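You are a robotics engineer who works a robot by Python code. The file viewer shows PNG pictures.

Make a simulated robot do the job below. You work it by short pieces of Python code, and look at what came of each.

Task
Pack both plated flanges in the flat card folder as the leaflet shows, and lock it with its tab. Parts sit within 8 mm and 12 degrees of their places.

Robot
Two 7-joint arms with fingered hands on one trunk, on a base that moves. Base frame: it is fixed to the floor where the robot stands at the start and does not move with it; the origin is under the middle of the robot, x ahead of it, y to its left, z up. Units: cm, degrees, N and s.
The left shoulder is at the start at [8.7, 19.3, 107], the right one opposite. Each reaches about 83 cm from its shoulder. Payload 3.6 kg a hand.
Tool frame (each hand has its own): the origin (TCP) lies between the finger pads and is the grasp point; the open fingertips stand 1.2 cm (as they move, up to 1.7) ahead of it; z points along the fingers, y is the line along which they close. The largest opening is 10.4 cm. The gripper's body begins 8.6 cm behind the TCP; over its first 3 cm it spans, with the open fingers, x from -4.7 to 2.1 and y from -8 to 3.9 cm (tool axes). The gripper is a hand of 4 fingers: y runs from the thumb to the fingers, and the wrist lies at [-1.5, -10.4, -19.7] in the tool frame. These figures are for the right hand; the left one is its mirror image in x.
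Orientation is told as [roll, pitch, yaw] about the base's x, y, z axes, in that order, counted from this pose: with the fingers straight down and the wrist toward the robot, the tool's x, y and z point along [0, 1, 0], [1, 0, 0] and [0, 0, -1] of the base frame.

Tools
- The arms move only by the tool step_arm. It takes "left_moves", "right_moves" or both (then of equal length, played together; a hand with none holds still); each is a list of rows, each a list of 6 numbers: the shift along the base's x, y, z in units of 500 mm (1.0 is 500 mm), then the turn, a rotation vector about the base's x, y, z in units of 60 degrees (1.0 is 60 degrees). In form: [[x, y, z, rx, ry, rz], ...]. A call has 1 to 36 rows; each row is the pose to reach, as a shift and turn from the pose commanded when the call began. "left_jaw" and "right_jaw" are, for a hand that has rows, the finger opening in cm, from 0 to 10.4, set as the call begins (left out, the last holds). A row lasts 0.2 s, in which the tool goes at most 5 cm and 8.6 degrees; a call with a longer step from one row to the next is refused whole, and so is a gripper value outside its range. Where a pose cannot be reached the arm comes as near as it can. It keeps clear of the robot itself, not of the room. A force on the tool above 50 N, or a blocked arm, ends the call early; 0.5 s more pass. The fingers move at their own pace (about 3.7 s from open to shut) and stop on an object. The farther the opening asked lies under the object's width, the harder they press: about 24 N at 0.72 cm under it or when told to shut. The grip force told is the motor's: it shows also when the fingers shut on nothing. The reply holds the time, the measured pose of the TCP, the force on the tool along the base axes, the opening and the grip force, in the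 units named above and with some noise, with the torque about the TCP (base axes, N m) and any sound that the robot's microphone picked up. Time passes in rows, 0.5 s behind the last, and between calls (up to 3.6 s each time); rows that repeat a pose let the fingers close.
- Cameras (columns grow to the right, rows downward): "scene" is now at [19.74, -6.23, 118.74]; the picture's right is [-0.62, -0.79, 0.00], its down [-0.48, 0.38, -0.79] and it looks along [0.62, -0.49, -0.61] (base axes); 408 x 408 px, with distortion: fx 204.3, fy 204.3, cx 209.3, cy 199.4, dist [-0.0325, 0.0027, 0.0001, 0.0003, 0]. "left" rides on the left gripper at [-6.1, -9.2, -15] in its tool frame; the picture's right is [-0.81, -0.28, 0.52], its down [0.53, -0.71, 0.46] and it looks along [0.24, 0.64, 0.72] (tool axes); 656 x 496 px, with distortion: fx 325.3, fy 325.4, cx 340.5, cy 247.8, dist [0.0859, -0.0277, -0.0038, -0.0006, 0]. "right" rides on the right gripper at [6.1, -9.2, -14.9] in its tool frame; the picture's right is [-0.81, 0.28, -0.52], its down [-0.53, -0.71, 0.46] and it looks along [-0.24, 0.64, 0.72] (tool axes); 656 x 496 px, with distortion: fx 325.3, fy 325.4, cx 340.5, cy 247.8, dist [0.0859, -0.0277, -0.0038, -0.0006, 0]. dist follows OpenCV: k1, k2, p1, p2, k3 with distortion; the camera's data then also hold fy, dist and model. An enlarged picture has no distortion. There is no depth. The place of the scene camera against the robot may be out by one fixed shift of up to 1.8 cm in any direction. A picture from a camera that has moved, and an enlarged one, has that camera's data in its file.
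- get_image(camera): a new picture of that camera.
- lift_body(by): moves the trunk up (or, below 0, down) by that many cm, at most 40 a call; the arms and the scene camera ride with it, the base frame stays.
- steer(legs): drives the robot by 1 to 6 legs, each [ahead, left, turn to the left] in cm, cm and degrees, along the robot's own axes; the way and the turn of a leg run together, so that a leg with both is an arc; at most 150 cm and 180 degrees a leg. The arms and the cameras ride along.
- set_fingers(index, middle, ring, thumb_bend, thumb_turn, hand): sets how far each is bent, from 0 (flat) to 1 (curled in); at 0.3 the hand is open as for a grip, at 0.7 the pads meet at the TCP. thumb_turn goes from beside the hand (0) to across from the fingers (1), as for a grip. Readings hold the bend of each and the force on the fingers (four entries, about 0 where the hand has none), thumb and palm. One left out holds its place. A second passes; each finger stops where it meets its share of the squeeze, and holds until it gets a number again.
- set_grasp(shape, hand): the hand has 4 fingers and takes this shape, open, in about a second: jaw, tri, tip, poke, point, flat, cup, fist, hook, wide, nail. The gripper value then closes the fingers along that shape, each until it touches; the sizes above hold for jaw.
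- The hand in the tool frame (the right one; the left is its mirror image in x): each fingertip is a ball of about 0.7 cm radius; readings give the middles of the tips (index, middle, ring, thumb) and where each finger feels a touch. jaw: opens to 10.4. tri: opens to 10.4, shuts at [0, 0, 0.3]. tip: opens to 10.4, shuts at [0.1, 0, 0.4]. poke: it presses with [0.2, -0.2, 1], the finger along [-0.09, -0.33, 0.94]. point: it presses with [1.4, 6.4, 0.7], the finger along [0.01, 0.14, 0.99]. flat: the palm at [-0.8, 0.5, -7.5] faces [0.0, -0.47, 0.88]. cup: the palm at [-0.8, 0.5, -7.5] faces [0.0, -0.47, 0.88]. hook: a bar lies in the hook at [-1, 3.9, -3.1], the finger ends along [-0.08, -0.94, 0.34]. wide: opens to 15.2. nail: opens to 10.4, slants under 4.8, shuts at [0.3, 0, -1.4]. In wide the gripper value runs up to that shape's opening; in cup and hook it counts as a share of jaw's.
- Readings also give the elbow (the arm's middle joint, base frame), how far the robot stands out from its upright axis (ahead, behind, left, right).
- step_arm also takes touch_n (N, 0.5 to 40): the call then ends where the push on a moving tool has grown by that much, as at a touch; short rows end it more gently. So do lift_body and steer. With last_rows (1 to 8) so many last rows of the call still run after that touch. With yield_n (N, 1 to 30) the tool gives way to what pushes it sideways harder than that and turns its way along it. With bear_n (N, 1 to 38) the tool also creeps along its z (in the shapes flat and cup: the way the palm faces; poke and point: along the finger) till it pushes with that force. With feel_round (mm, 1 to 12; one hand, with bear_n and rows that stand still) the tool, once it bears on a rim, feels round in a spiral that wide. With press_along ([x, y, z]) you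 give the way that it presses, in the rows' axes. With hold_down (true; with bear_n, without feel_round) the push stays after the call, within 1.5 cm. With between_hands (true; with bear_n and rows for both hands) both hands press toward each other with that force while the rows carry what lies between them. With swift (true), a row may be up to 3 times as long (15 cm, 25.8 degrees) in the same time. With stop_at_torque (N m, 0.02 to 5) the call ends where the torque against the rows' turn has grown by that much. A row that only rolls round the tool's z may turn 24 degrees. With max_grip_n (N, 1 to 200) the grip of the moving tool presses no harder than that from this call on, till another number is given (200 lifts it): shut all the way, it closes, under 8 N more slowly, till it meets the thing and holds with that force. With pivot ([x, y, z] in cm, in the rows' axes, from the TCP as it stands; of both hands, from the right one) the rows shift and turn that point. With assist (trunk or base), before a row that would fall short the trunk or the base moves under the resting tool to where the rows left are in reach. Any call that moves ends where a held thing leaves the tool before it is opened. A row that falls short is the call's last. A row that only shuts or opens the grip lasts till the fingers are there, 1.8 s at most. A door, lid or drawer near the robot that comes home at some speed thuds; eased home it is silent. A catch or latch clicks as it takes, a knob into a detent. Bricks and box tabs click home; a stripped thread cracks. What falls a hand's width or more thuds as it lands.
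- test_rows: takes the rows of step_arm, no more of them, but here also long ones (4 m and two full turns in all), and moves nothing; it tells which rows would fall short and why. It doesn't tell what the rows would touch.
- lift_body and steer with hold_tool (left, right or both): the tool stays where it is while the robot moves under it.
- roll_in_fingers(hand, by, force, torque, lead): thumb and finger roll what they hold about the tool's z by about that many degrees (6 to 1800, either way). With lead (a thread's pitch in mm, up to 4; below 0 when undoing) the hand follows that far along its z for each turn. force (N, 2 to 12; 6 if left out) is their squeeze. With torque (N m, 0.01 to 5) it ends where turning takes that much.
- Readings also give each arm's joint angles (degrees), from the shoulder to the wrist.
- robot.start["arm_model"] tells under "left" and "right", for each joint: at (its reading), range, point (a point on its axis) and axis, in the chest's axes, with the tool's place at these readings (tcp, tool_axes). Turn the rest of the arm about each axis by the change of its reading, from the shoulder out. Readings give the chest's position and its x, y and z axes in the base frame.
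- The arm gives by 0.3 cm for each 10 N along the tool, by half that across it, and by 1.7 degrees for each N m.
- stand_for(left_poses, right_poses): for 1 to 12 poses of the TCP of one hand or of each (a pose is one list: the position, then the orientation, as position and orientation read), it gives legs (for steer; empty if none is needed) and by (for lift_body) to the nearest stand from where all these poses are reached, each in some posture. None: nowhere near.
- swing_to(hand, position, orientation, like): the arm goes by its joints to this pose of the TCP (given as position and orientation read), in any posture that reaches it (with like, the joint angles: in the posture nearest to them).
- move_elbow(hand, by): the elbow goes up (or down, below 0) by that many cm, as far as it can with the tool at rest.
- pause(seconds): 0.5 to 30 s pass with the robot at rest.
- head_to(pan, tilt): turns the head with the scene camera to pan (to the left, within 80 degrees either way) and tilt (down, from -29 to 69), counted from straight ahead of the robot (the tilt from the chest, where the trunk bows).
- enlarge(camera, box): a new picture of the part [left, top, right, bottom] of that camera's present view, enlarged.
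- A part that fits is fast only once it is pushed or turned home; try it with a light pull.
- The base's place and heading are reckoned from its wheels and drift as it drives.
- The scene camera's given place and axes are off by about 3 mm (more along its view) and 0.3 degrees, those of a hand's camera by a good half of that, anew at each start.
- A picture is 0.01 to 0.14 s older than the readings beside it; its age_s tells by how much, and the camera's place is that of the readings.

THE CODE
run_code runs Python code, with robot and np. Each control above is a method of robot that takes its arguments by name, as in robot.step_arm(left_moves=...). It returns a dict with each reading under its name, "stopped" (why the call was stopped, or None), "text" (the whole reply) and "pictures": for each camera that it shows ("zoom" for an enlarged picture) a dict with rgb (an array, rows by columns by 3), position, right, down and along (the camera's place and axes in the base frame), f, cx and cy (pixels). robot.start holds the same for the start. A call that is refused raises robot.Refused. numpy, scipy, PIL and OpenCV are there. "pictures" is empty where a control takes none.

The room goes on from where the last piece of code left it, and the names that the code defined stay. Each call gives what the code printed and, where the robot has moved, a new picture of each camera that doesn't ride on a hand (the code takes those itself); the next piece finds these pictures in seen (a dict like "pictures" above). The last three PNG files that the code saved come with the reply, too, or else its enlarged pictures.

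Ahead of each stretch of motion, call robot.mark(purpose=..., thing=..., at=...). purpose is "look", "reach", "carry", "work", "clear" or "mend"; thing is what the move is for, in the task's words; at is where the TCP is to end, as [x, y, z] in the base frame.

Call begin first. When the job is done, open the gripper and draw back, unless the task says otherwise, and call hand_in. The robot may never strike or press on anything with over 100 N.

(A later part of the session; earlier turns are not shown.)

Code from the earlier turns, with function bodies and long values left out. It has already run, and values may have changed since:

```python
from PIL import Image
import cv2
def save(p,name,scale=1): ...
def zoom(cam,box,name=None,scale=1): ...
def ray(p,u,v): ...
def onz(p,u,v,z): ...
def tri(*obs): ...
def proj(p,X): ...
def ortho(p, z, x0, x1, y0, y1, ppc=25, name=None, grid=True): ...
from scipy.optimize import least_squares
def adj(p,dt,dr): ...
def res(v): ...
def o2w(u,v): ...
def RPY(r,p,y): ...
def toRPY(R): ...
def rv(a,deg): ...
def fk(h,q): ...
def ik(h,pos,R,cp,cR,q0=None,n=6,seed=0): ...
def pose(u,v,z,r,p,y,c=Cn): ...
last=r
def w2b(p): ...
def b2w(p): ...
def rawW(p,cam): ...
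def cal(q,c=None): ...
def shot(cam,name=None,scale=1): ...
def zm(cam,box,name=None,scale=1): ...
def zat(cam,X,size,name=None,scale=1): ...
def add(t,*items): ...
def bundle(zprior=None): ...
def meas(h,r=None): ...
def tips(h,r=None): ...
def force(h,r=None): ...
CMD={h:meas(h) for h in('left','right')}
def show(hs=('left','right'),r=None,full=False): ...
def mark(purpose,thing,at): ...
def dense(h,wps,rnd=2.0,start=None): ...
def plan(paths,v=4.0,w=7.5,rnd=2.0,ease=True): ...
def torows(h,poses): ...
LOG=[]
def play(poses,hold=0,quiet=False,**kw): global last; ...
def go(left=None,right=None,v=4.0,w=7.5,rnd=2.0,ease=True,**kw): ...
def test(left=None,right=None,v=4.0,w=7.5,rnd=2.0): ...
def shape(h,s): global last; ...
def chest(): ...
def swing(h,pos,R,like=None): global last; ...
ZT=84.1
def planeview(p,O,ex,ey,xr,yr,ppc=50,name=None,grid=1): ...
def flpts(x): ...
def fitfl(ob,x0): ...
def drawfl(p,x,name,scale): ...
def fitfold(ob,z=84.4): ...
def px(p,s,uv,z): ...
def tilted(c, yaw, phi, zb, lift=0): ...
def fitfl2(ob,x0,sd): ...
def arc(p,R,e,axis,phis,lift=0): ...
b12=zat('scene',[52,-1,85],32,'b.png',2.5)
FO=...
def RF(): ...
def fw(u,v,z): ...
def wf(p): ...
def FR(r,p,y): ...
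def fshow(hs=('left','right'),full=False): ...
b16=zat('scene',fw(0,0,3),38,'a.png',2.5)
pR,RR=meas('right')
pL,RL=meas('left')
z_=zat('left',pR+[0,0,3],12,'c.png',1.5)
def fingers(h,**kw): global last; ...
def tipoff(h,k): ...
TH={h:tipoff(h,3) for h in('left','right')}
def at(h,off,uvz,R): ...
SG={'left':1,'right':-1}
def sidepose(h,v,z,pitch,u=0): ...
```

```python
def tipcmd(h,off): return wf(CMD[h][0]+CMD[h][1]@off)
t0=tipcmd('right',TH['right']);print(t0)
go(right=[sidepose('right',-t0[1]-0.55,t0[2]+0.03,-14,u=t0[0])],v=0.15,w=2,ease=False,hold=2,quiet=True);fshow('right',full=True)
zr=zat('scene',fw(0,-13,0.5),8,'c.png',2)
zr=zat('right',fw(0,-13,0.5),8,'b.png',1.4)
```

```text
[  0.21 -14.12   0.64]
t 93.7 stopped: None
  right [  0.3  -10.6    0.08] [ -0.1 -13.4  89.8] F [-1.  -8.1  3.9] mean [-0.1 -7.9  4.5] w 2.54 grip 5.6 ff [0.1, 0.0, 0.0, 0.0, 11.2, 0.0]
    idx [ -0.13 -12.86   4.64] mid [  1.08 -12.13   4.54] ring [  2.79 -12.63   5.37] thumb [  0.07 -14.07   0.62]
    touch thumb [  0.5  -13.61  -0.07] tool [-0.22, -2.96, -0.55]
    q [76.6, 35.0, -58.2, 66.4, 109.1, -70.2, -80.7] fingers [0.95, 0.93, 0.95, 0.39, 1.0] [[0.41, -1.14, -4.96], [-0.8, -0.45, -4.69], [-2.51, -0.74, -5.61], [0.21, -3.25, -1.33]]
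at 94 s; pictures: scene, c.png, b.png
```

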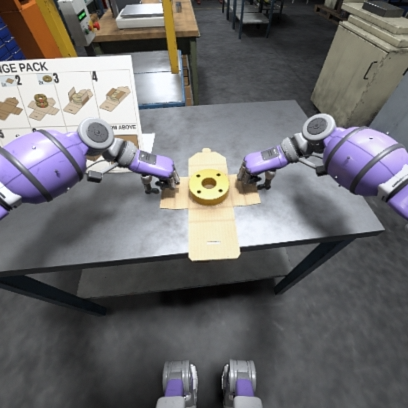

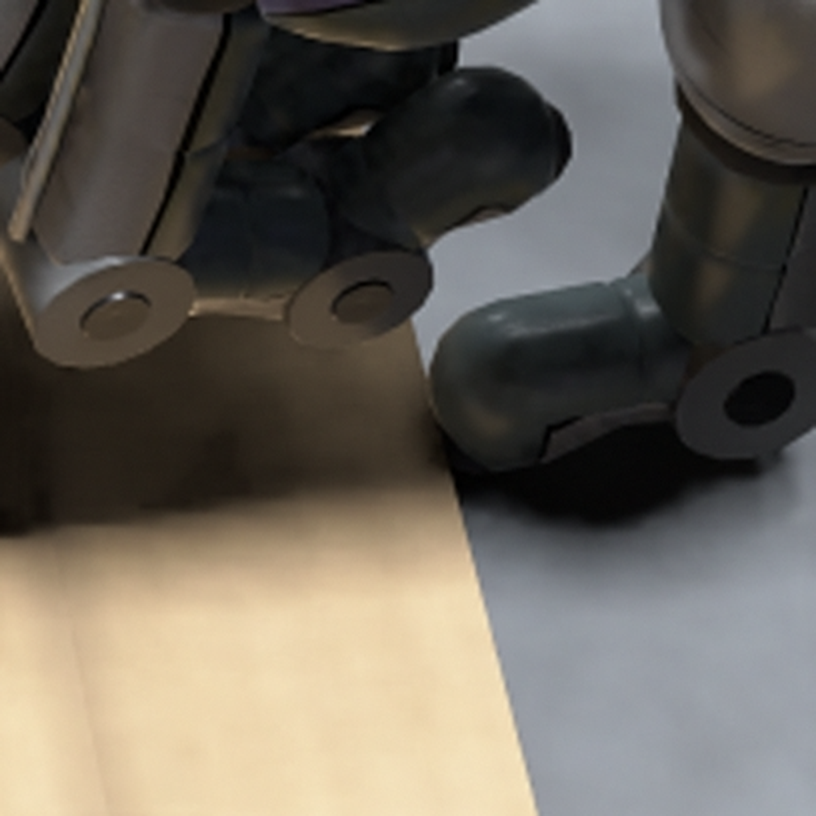

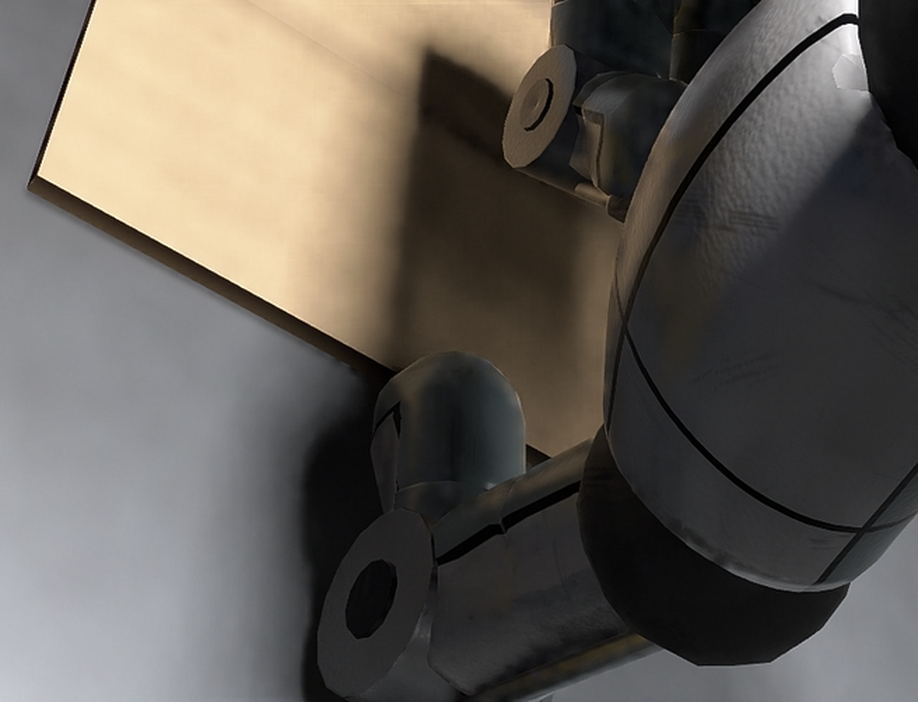

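```python
t0=tipcmd('right',TH['right']);print(t0)
def pol(r,a,c=(5.9,0.1)): return c[0]+r*np.cos(np.radians(a)),c[1]+r*np.sin(np.radians(a))
wp=[sidepose('right',*pol(r_,a_),-14,u=t0[0]) for r_,a_ in [(7.72,7),(7.78,11),(7.85,16),(7.92,22)]]
go(right=wp,v=0.3,rnd=0,hold=2,quiet=True);fshow('right',full=True)
zs=zat('scene',fw(0,-8,1.5),20,'c.png',2.2)
zr=zat('right',fw(0,-11,1.5),14,'b.png',1.5)
```

```text
[  0.21 -13.57   0.67]
t 96.2 stopped: None
  right [  0.23 -10.15   2.39] [  0.  -13.7  89.8] F [ 0.  -6.3  0. ] mean [ 0.1 -5.6  0.3] w 2.56 grip 3.0 ff [0.0, 0.0, 0.0, 0.1, 5.3, 0.1]
    idx [ -0.19 -12.43   6.94] mid [  1.02 -11.71   6.84] ring [  2.73 -12.21   7.67] thumb [  0.01 -13.63   2.91]
    touch thumb [  0.42 -12.95   2.29] tool [-0.2, -2.74, -0.57]
    q [77.8, 36.2, -57.5, 69.8, 109.0, -70.9, -77.3] fingers [0.95, 0.93, 0.95, 0.39, 1.0] [[0.41, -1.14, -4.96], [-0.8, -0.45, -4.69], [-2.51, -0.74, -5.61], [0.21, -3.25, -1.33]]
at 96 s; pictures: scene, c.png, b.png
```

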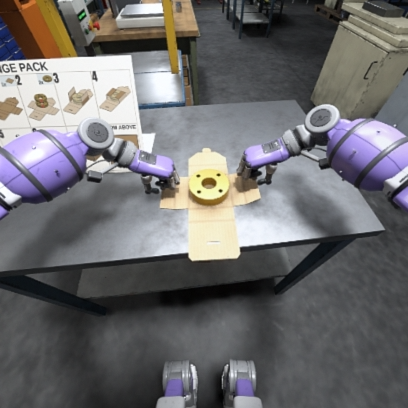

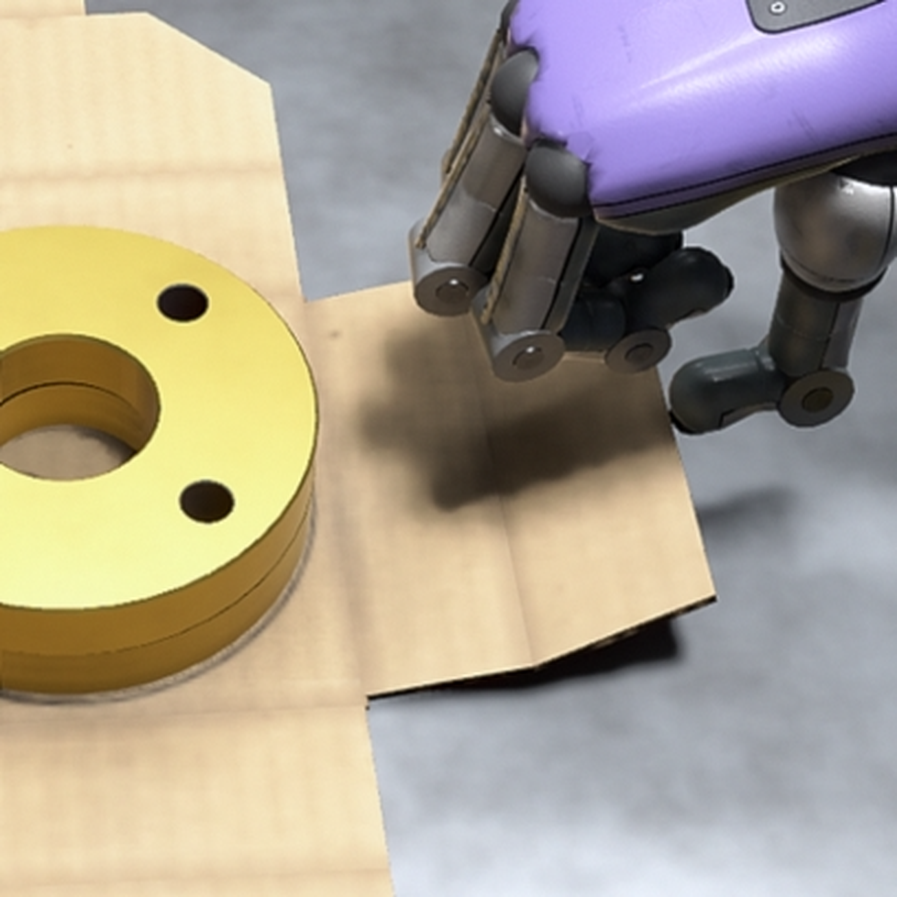

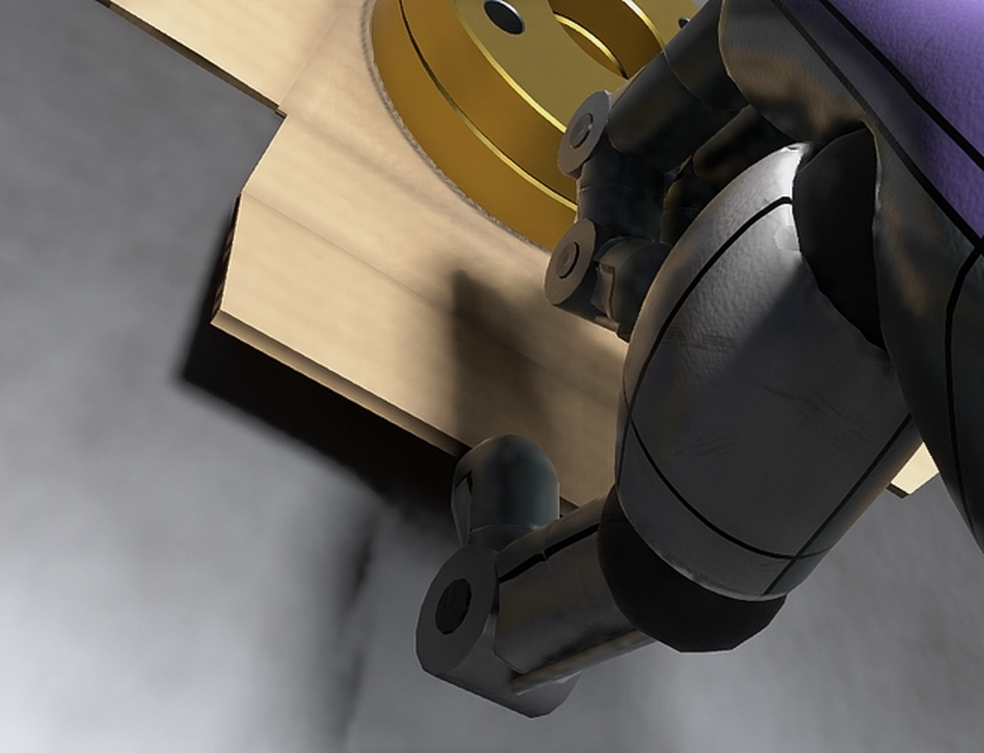

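```python
GEO={'R':dict(d=(0,-1),c=[5.85,9.55],pan=[[(5.85,5.75),(9.55,5.75)],[(9.55,5.75),(13.55,5.15)]]),
'L':dict(d=(0,1),c=[5.85,9.55],pan=[[(5.85,5.75),(9.55,5.75)],[(9.55,5.75),(13.55,5.15)]]),
'S':dict(d=(-1,0),c=[5.9,10.0],pan=[[(5.9,6.0),(10.0,6.0)],[(10.0,6.0),(18.95,6.0),(19.95,5.13)]]),
'T':dict(d=(1,0),c=[5.9,10.35,16.3],pan=[[(5.9,6.0),(10.35,6.0)],[(10.35,6.0),(13.4,6.0),(16.3,3.0)],[(16.3,1.4),(17.6,1.4),(18.35,0.9)]])}
HZ=0.15
def chain(k,ang,i,s,t):
    # point at flat distance s, thickness height t (0 outer face .. 0.3 inner face) on panel i -> (radial, z)
    c=GEO[k]['c'];P=np.array([c[0],HZ]);a=0
    for j in range(i+1):
        a+=np.radians(ang[j]);e=np.array([np.cos(a),np.sin(a)])
        if j<i: P=P+e*(c[j+1]-c[j])
    return P+e*(s-c[i])+np.array([-e[1],e[0]])*(t-HZ)
def fpt(k,ang,i,s,w,t=0.3):
    r_,z_=chain(k,ang,i,s,t);d=np.array(GEO[k]['d']);lat=np.array([1,0]) if k in'RL' else np.array([0,1])
    uv=r_*d+w*lat;return fw(uv[0],uv[1],z_)
ANG={'R':[0,0],'L':[0,0],'S':[0,0],'T':[0,0,0]}
def overlay(p,name,scale,keys='RLST'):
    im=np.ascontiguousarray(cv2.resize(p['rgb'],None,fx=scale,fy=scale,interpolation=cv2.INTER_CUBIC))
    def poly(P,col):
        uv=(proj(p,np.array(P))+.5)*scale-.5
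        if np.abs(uv).max()<1e4: cv2.polylines(im,[np.round(uv*8).astype(np.int32)],True,col,1,cv2.LINE_AA,3)
    for k in keys:
        for i,pan in enumerate(GEO[k]['pan']):
            ol=pan+[(s,-w) for s,w in pan[::-1]]
            poly([fpt(k,ANG[k],i,s,w,.3) for s,w in ol],(255,0,0));poly([fpt(k,ANG[k],i,s,w,0) for s,w in ol],(0,90,255))
        if k=='S':
            for t,col in((.3,(255,0,0)),(0,(0,90,255))): poly([fpt(k,ANG[k],1,s,w,t) for s,w in[(15.6,1.55),(16.1,1.55),(16.1,-1.55),(15.6,-1.55)]],col)
    Image.fromarray(im).save(name)
def fitang(k,ob,a0=None):
    f=lambda a:np.concatenate([(proj(p,fpt(k,a,*m))[0]-(np.array(uv)+.5)/s+.5)*s for p,s,m,uv in ob]+[(a-np.array(ANG[k] if a0 is None else a0))*0.01])
    s=least_squares(f,np.array(ANG[k] if a0 is None else a0,float));ANG[k]=list(s.x);print(k,s.x.round(1),'rms px',np.sqrt(np.mean(s.fun**2)).round(1));return s.x
FO0=FO.copy()
def refold(ob):
    global FO
    A=np.array([m for m,_ in ob],float);B=np.array([w[:2] for _,w in ob])
    s=least_squares(lambda x:((A@rv([0,0,1],x[2])[:2,:2].T+x[:2])-B).ravel(),FO[:3]);print('folder',s.x.round(2),'shift',wf(np.r_[s.x[:2],ZT])[:2],'res',np.abs(s.fun).max().round(2));FO=s.x
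refold([((5.75,-6.0),px(zs,2.2,(304,301),84.4)),((-5.8,-6.0),px(zs,2.2,(367,702),84.4)),((13.4,-6.0),px(zs,2.2,(271,84),84.4)),((16.3,-3),px(zs,2.2,(153,12),84.4))])
fitang('R',[(zs,2.2,(1,13.55,-5.15,.3),(716,594)),(zs,2.2,(0,9.55,-5.75,.3),(533,665)),(zr,1.5,(1,13.55,-5.15,.3),(218,309)),(zr,1.5,(0,9.55,-5.75,.3),(243,192))])
overlay(zs,'a.png',2.2);overlay(zr,'b.png',1.5)
pz=zat('scene',fw(0,0,0),30)
planeview(b12,np.r_[FO0[:2],84.4],-RF()[:,1],-RF()[:,0],(-14,14),(-17,19),30,'c.png')
```

```text
folder [51.95 -0.73  2.93] shift [-0.    0.39] res 0.1
R [ 8.1 11.1] rms px 10.9
at 96 s; pictures: a.png, b.png, c.png
```

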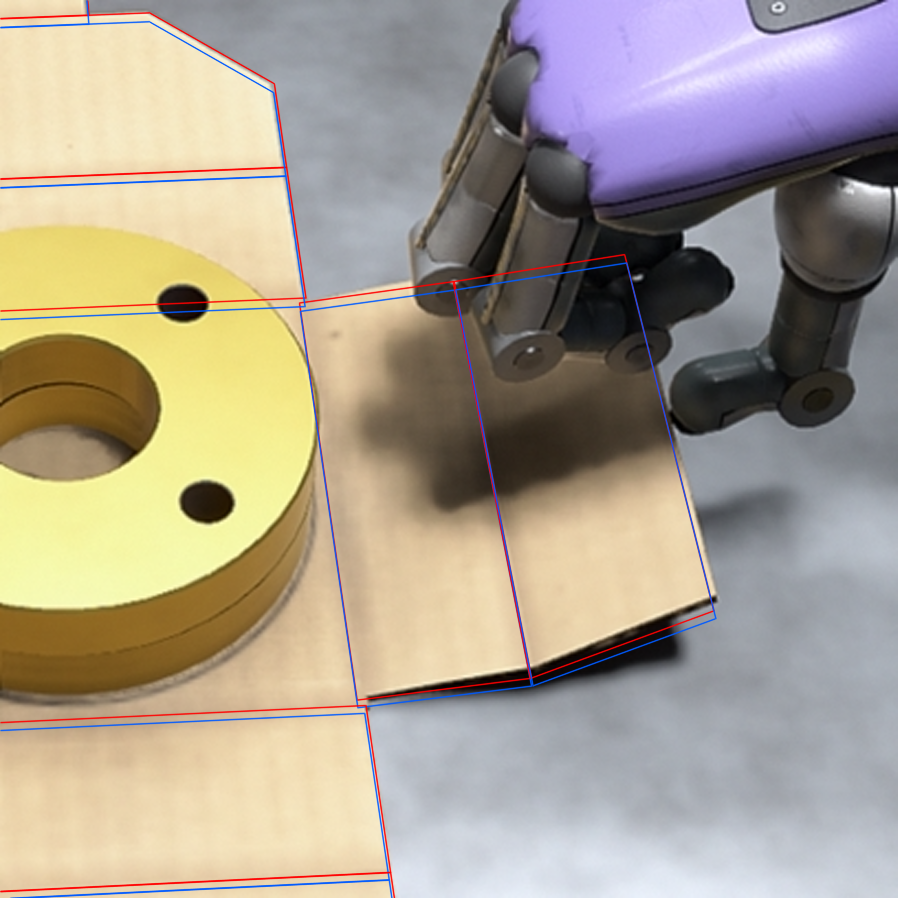

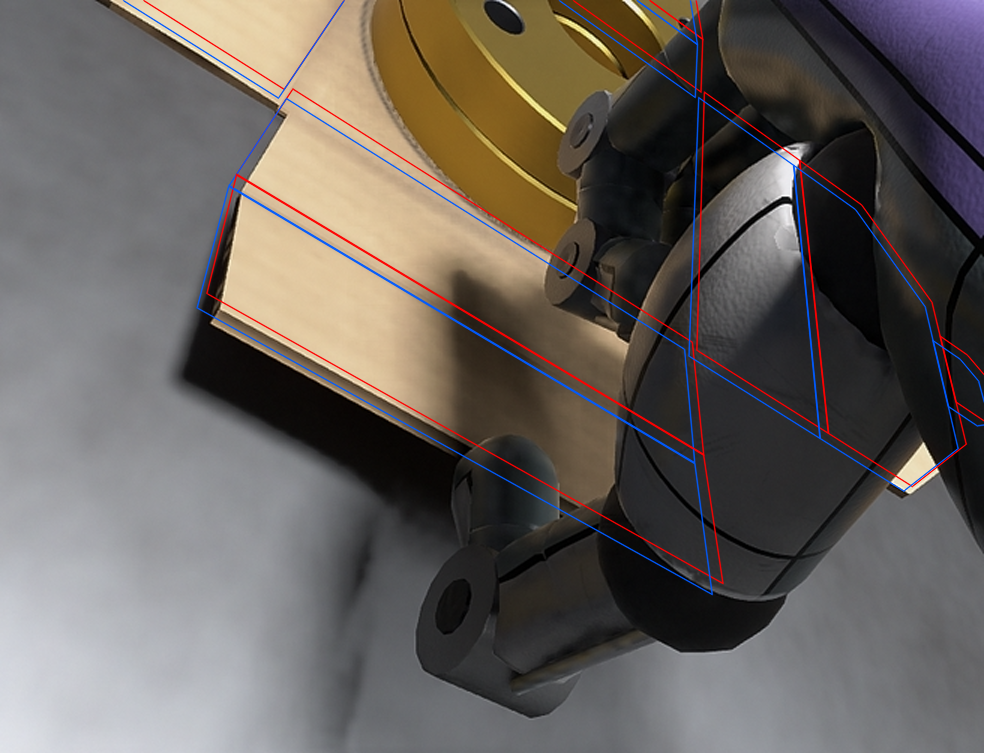

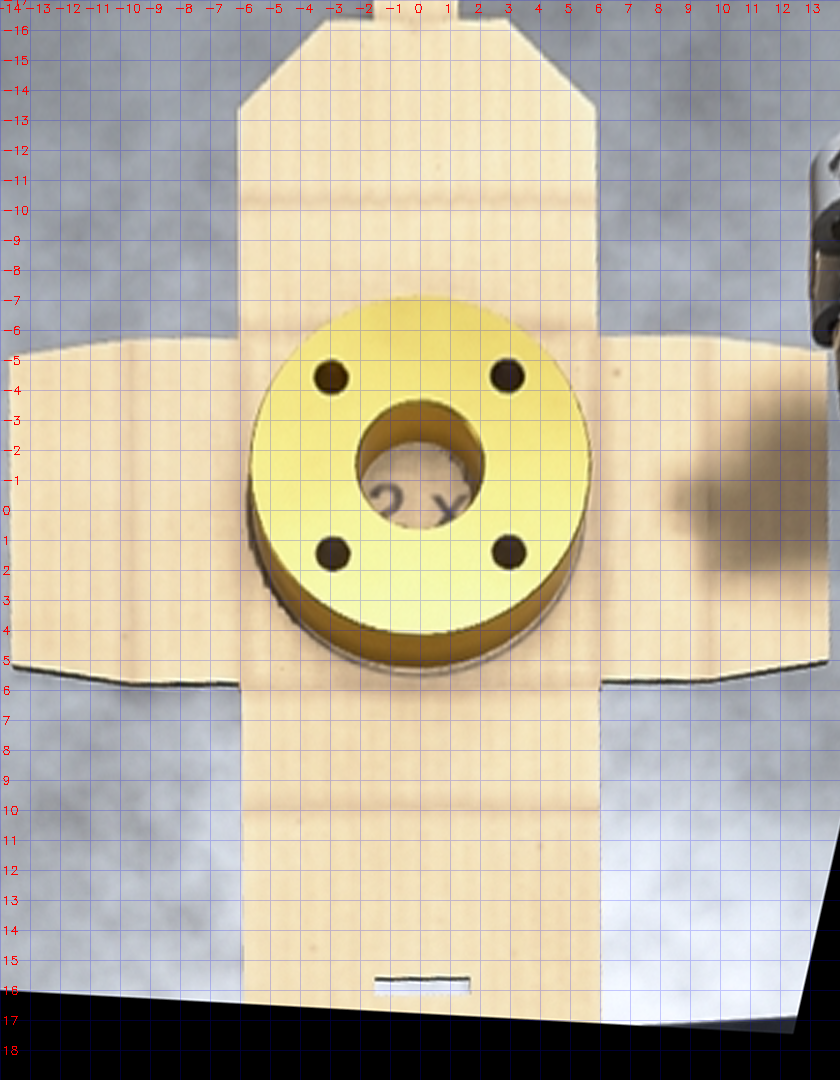

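```python
zl=zat('left',fw(-2,11,0.3),14)
planeview(zl,fw(0,0,0.3),-RF()[:,1],-RF()[:,0],(-17,-3),(-3,9),60,'a.png')
planeview(zr,fw(0,0,0.3),-RF()[:,1],-RF()[:,0],(3,17),(-3,9),60,'b.png')
fshow('left');print(last['chest position'],last['robot x, y, heading'],LOG[-5]['chest position'],LOG[-5]['robot x, y, heading'],zs['position'],b16['position'])
```

```text
t 96.2 stopped: None
  left [-0.25 11.48  0.51] [ -0.1  -8.1 -89.7] F [-0.2  0.1  0.8] mean [ 0.3 -0.   0.2] w 2.32 grip 0.1 ff [0.0, 0.0, 0.0, 0.0, 0.0, 0.0]
    idx [-0.67 13.4   5.19] mid [ 0.68 12.55  5.13] ring [ 2.28 12.96  5.79] thumb [-0.28 14.58  1.62]
[10.26, -18.67, 121.59] [6.68, -16.5, -26.3] [10.2, -18.71, 121.42] [6.68, -16.5, -26.3] [ 15.76  -0.8  129.65] [ 15.76  -0.73 129.65]
at 96 s; pictures: a.png, b.png
```

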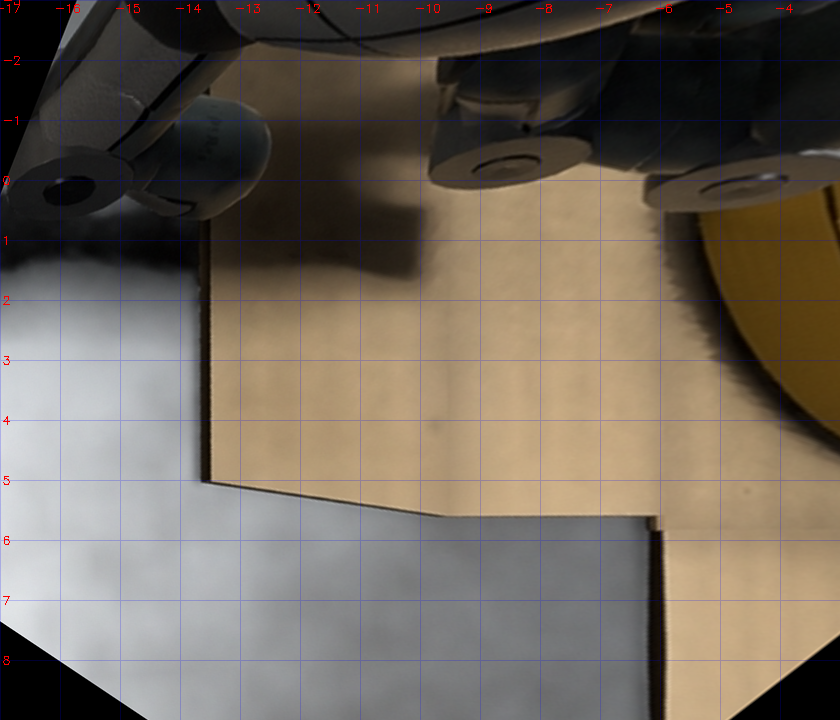

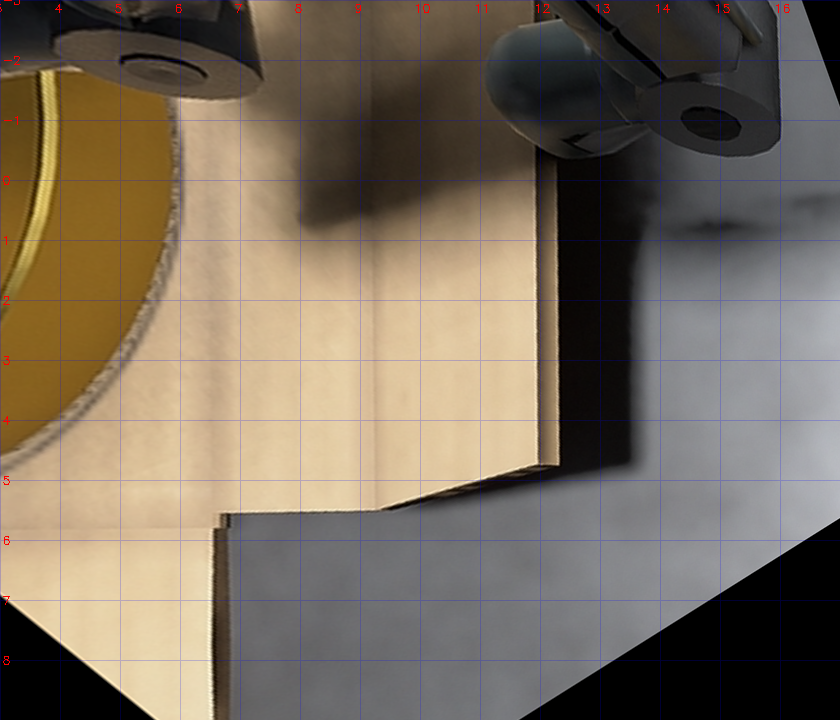

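```python
for k in 'RL': GEO[k]['c']=[5.9,9.6];GEO[k]['pan']=[[(5.9,5.7),(9.6,5.7)],[(9.6,5.7),(13.55,5.1)]]
print(tipcmd('right',TH['right']),tipcmd('left',TH['left']))
mark('work','left side flap',fw(0,10.5,0))
go(left=[sidepose('left',14.9,1.0,-13,u=0.15),sidepose('left',14.85,0.62,-14,u=0.15),sidepose('left',13.9,0.6,-14,u=0.15)],v=0.22,w=3,rnd=0.1,ease=False,hold=2,quiet=True);fshow(full=True)
zl=zat('left',fw(0,13,0.5),8,'b.png',1.4)
```

```text
[  0.3  -13.63   3.07] [-0.1  14.61  1.5 ]
t 98.3 stopped: None
  left [ 0.11 11.11  0.1 ] [  0.1 -13.7 -90.1] F [-1.1  7.1  3.2] mean [-0.6  6.   3.1] w 2.43 grip 3.7 ff [0.0, 0.1, 0.0, 0.1, 7.0, 0.1]
    idx [-0.31 13.49  4.56] mid [ 1.04 12.62  4.6 ] ring [ 2.64 13.09  5.22] thumb [ 0.01 14.49  0.85]
    touch thumb [ 0.36 13.84  0.05] tool [0.24, -2.66, -0.6]
    q [72.9, 39.8, -58.1, 76.7, 107.3, -62.2, -72.4] fingers [0.95, 0.93, 0.95, 0.4, 1.0] [[-0.42, -1.25, -4.9], [0.93, -0.4, -4.73], [2.53, -0.71, -5.44], [-0.11, -3.1, -1.53]]
  right [  0.3  -10.54   2.42] [ -0.1 -13.7  90.2] F [ 1.  -6.4  0.5] mean [ 0.2 -6.7  0.6] w 2.59 grip 3.5 ff [0.0, 0.0, 0.0, 0.0, 6.4, 0.0]
    idx [ -0.11 -12.82   6.97] mid [  1.1  -12.08   6.87] ring [  2.81 -12.58   7.7 ] thumb [  0.1  -14.01   2.94]
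    touch thumb [  0.53 -13.37   2.35] tool [-0.22, -2.77, -0.6]
    q [77.8, 36.2, -57.5, 69.7, 109.0, -71.0, -77.3] fingers [0.95, 0.93, 0.95, 0.39, 1.0] [[0.41, -1.14, -4.96], [-0.8, -0.45, -4.69], [-2.51, -0.74, -5.61], [0.21, -3.25, -1.33]]
at 98 s; pictures: scene, b.png
```

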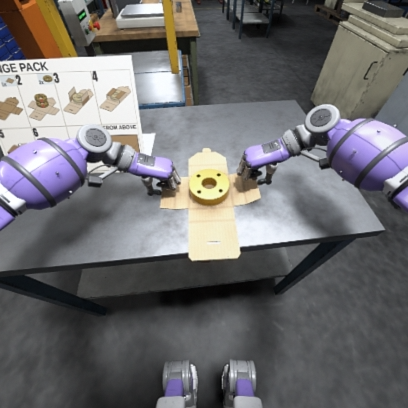

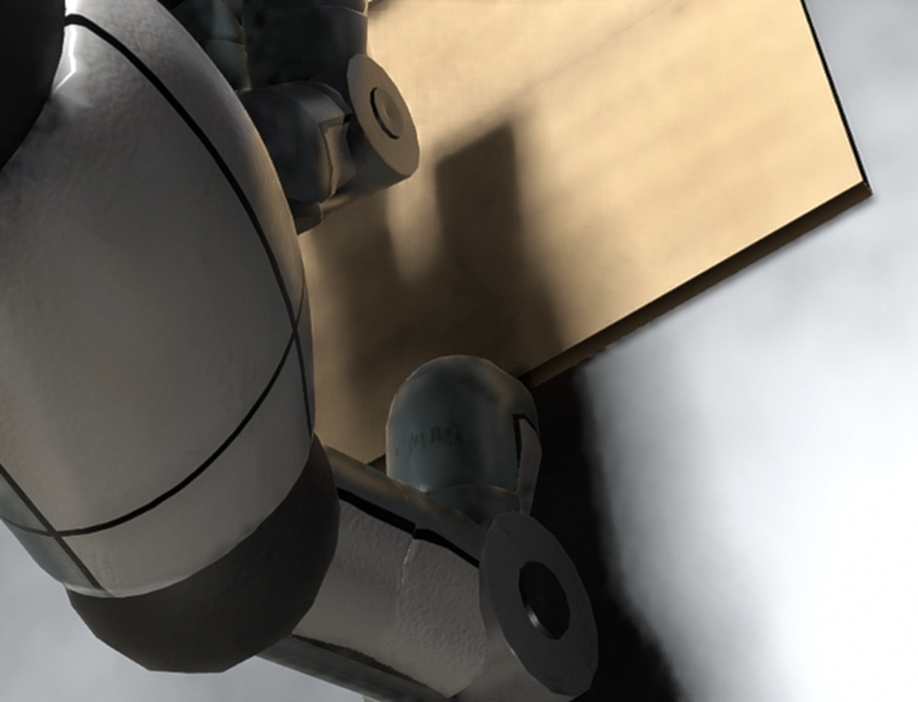

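```python
mark('work','side flaps of the folder',fw(0,8,6))
wl=[sidepose('left',*pol(r_,a_),p_,u=.15) for r_,a_,p_ in [(8.0,7,-14),(8.07,11,-14),(8.14,16,-14),(8.2,22,-14),(8.22,30,-12),(8.22,39,-9),(8.2,48,-6)]]
wr=[sidepose('right',*pol(r_,a_),p_,u=.3) for r_,a_,p_ in [(8.28,26,-13),(8.28,32,-11),(8.26,40,-9),(8.24,48,-6)]]
go(left=wl,right=wr,v=0.4,rnd=0,hold=2,quiet=True);fshow()
zs=zat('scene',fw(0,0,2),32,'a.png',2.5)
zl=zat('left',fw(0,9,3),16,'b.png',1.5)
zr=zat('right',fw(0,-9,3),16,'c.png',1.5)
```

```text
t 102.2 stopped: None
  left [0.07 8.43 5.18] [  0.1  -6.  -90. ] F [-0.5  4.2  3.4] mean [-0.3  5.2  3.2] w 2.44 grip 1.7 ff [0.0, 0.1, 0.0, 0.1, 5.2, 0.1]
    idx [-0.36 10.19  9.92] mid [0.99 9.32 9.84] ring [ 2.59  9.7  10.52] thumb [-0.   11.71  6.19]
    touch thumb [ 0.19 11.07  5.54] tool [0.12, -2.59, -0.63]
  right [ 0.28 -8.42  5.19] [-0.5 -5.7 89.8] F [ 0.3 -7.1  5.2] mean [ 0.3 -7.3  5.7] w 2.53 grip 4.0 ff [0.0, 0.0, 0.1, 0.0, 9.0, 0.0]
    idx [ -0.18 -10.05  10.01] mid [ 1.04 -9.34  9.82] ring [ 2.74 -9.73 10.72] thumb [  0.22 -11.67   6.26]
    touch thumb [  0.47 -11.19   5.55] tool [-0.2, -2.72, -0.63]
at 102 s; pictures: scene, a.png, b.png, c.png
```

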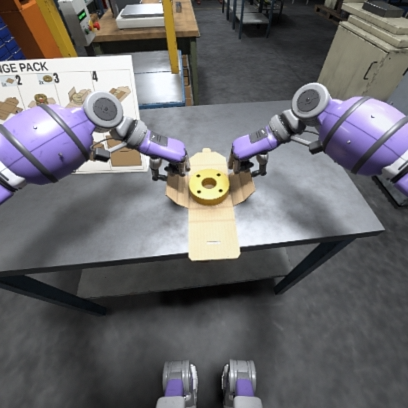

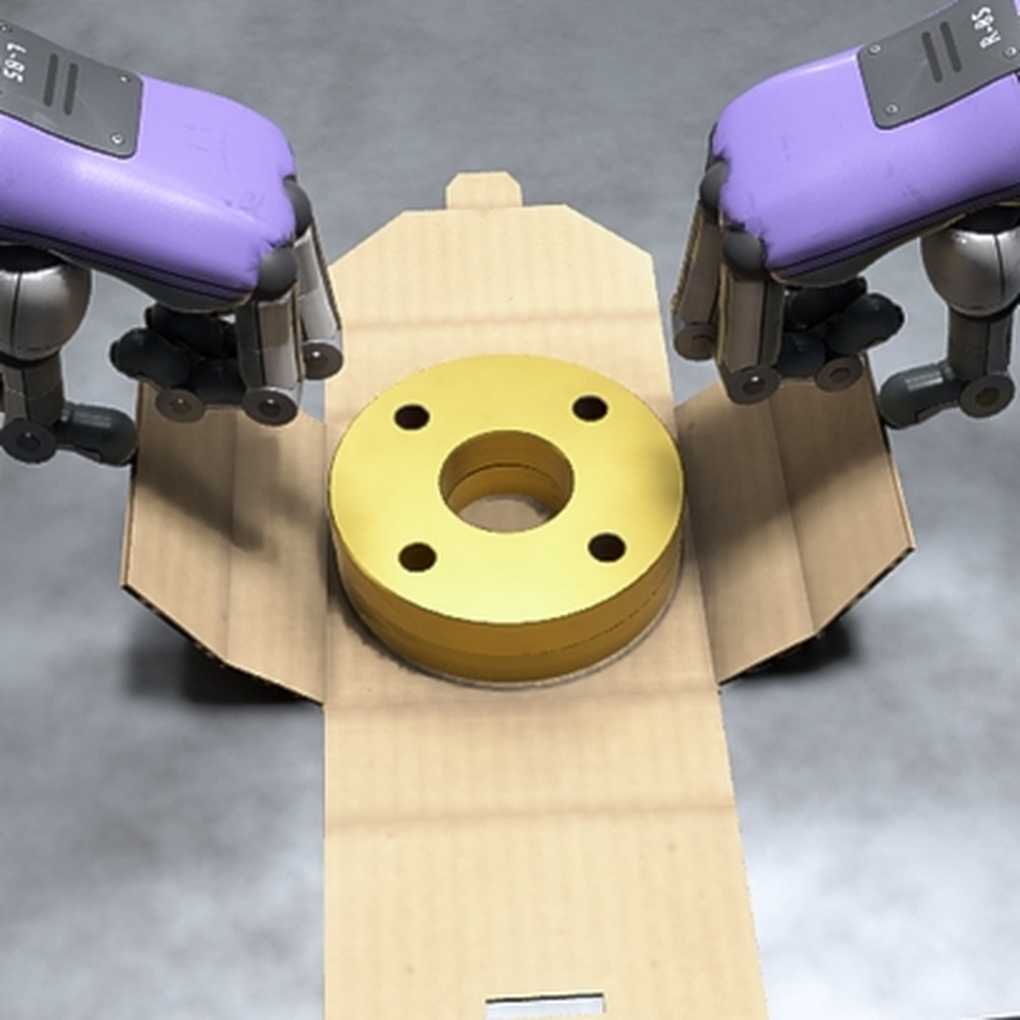

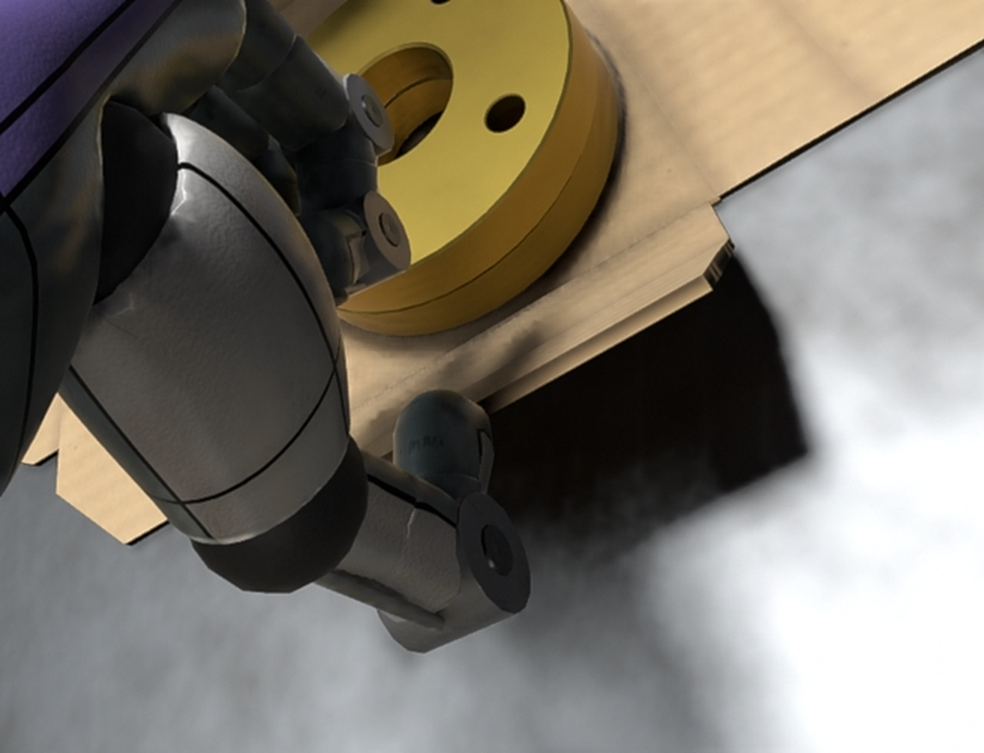

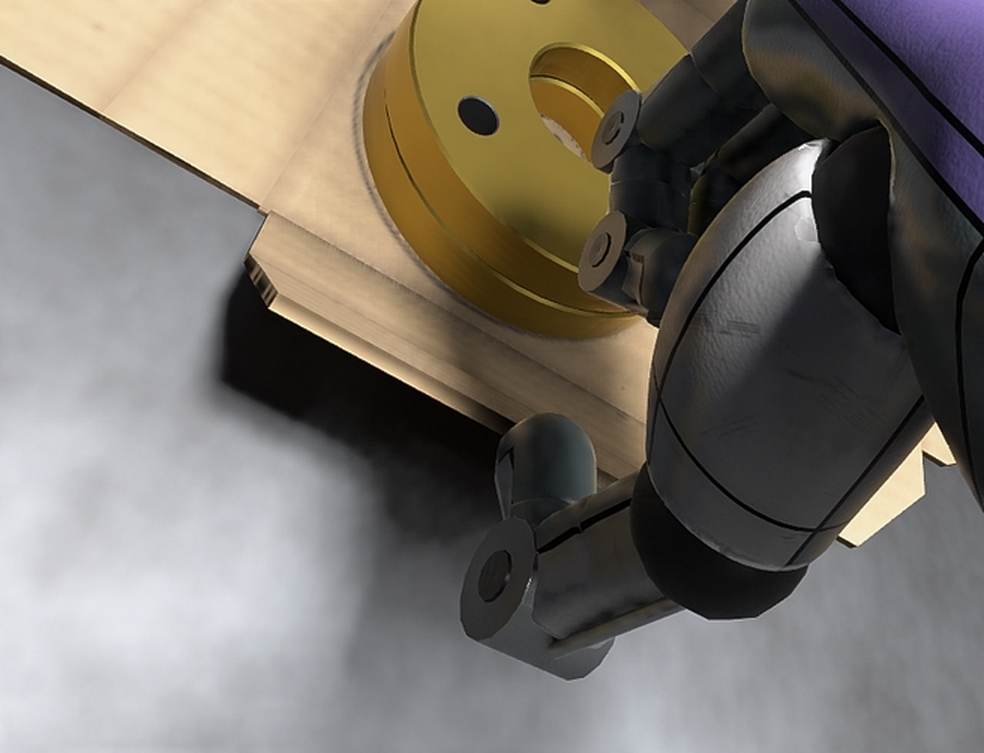

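```python
refold([((5.75,-6.0),px(zs,2.5,(675,405),84.4)),((-5.8,-6.0),px(zs,2.5,(720,688),84.4)),((-5.8,6.0),px(zs,2.5,(323,708),84.4)),((13.4,-6.0),px(zs,2.5,(651,256),84.4)),((16.35,-3),px(zs,2.5,(565,204),84.4)),((16.35,3),px(zs,2.5,(404,211),84.4)),((-15.6,1.55),px(zs,2.5,(485,998),84.4)),((-15.6,-1.55),px(zs,2.5,(603,992),84.4))])
fitang('R',[(zs,2.5,(1,13.55,-5.1,.3),(908,546)),(zs,2.5,(0,9.6,-5.7,.3),(813,634))])
fitang('L',[(zs,2.5,(1,13.55,-5.1,.3),(128,584)),(zs,2.5,(0,9.6,-5.7,.3),(227,662))])
overlay(zs,'a.png',2.5);overlay(zl,'b.png',1.5);overlay(zr,'c.png',1.5)
NAIL={'right':np.array([0,-2.5,-0.72]),'left':np.array([0,-2.42,-0.72])}
for h,k in(('right','R'),('left','L')): print(tipcmd(h,NAIL[h]),chain(k,ANG[k],1,13.55,.15))
```

```text
folder [51.96 -0.72  3.25] shift [0.01 0.01] res 0.11
R [41.1 11.8] rms px 0.5
L [41.5 11.3] rms px 0.4
[  0.36 -10.85   5.48] [11.07  5.73]
[ 0.22 10.8   5.43] [11.06  5.75]
at 102 s; pictures: a.png, b.png, c.png
```

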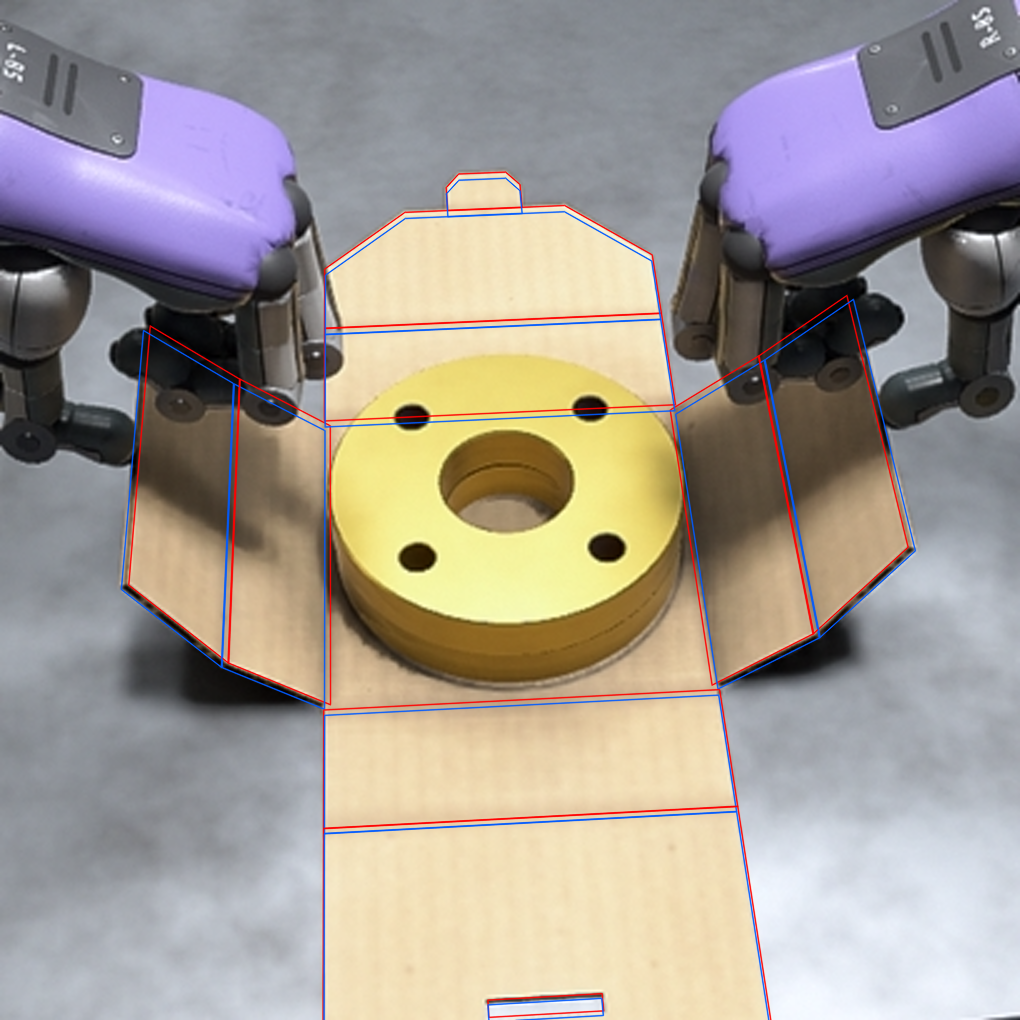

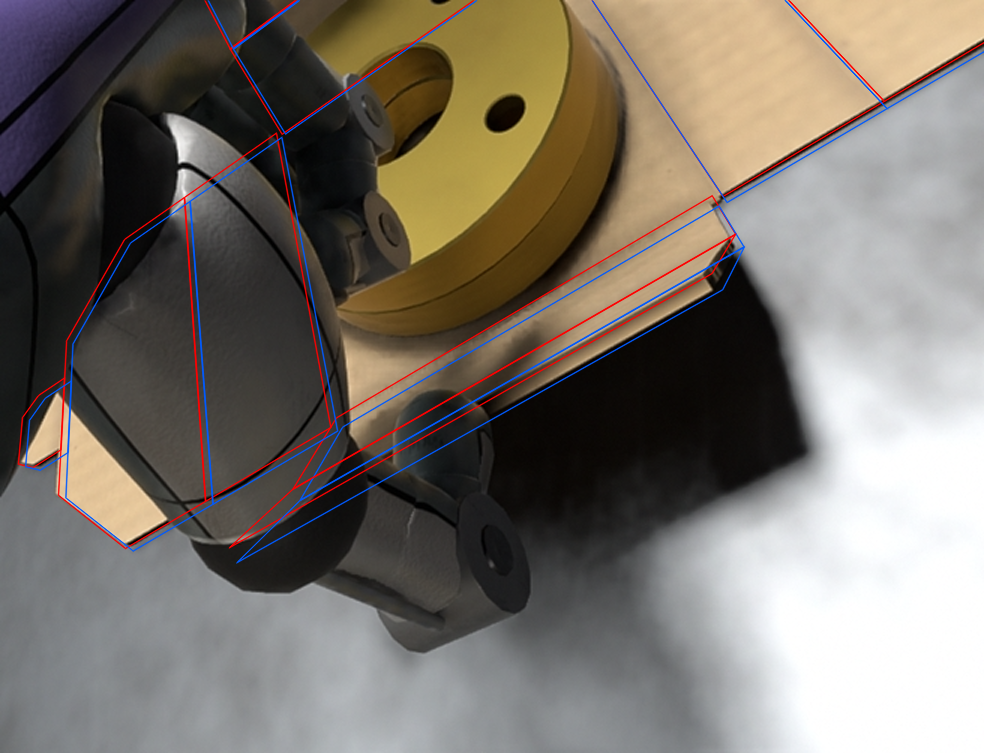

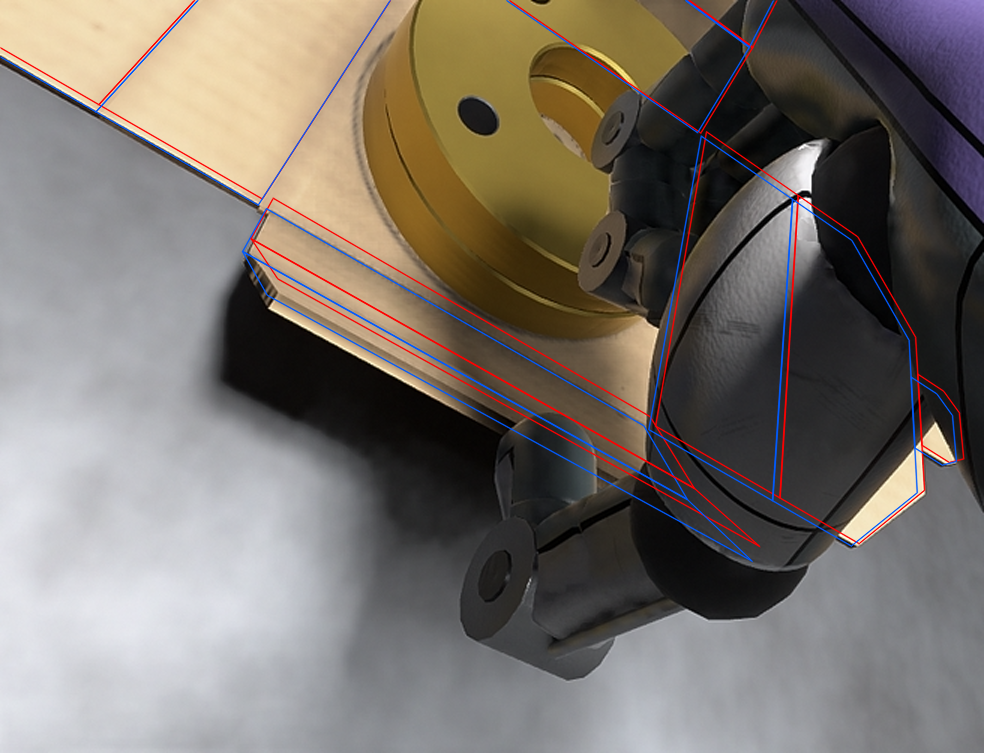

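```python
def nailpose(h,a1,a2,pitch,u=0.25,itf=0.3):
    k='R' if h=='right' else 'L';T=chain(k,[a1,a2],1,13.55,.15)
    if a1+a2>90: T[1]=chain(k,[a1,a2],1,13.55,0)[1]
    d=np.radians(min(90,a1+a2/2));T=T-itf*np.array([np.cos(d),np.sin(d)])
    return at(h,NAIL[h],(u,SG[h]*T[0],T[1]),FR(0,pitch,-90*SG[h]))
mark('work','right side flap',fw(0,-2,4))
wr=[nailpose('right',*a) for a in [(48,13,-9),(55,15,-14),(62,18,-20),(66,25,-22),(68,36,-20),(68,50,-17)]]
wl=[at('left',NAIL['left'],(0.22,10.84,5.47),FR(0,-14,-90))]
go(left=wl,right=wr,v=0.4,rnd=0,hold=2,quiet=True);fshow()
zs=zat('scene',fw(0,0,2),32,'a.png',2.5)
zl=zat('left',fw(0,-5,4),16,'b.png',1.5)
zr=zat('right',fw(0,-5,5),12,'c.png',1.5)
```

```text
t 106.3 stopped: None
  left [0.04 8.36 5.69] [  0.1 -13.7 -90. ] F [0.7 3.9 3.3] mean [0.  3.9 3. ] w 2.45 grip 2.4 ff [0.1, 0.0, 0.1, 0.0, 4.5, 0.0]
    idx [-0.38 10.73 10.15] mid [ 0.97  9.87 10.19] ring [ 2.57 10.34 10.81] thumb [-0.02 11.75  6.25]
    touch thumb [ 0.28 10.93  5.66] tool [0.23, -2.51, -0.58]
  right [ 0.17 -2.65  7.35] [ -0.4 -16.9  90.1] F [1.2 0.4 8.5] mean [0.5 0.6 9.4] w 2.14 grip 4.4 ff [0.0, 0.0, 0.1, 0.0, 8.5, 0.1]
    idx [-0.27 -5.18 11.76] mid [ 0.94 -4.44 11.71] ring [ 2.64 -4.99 12.52] thumb [ 0.03 -5.59  8.06]
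    touch thumb [ 0.47 -4.8   7.51] tool [-0.3, -2.01, -0.78]
at 106 s; pictures: scene, a.png, b.png, c.png
```

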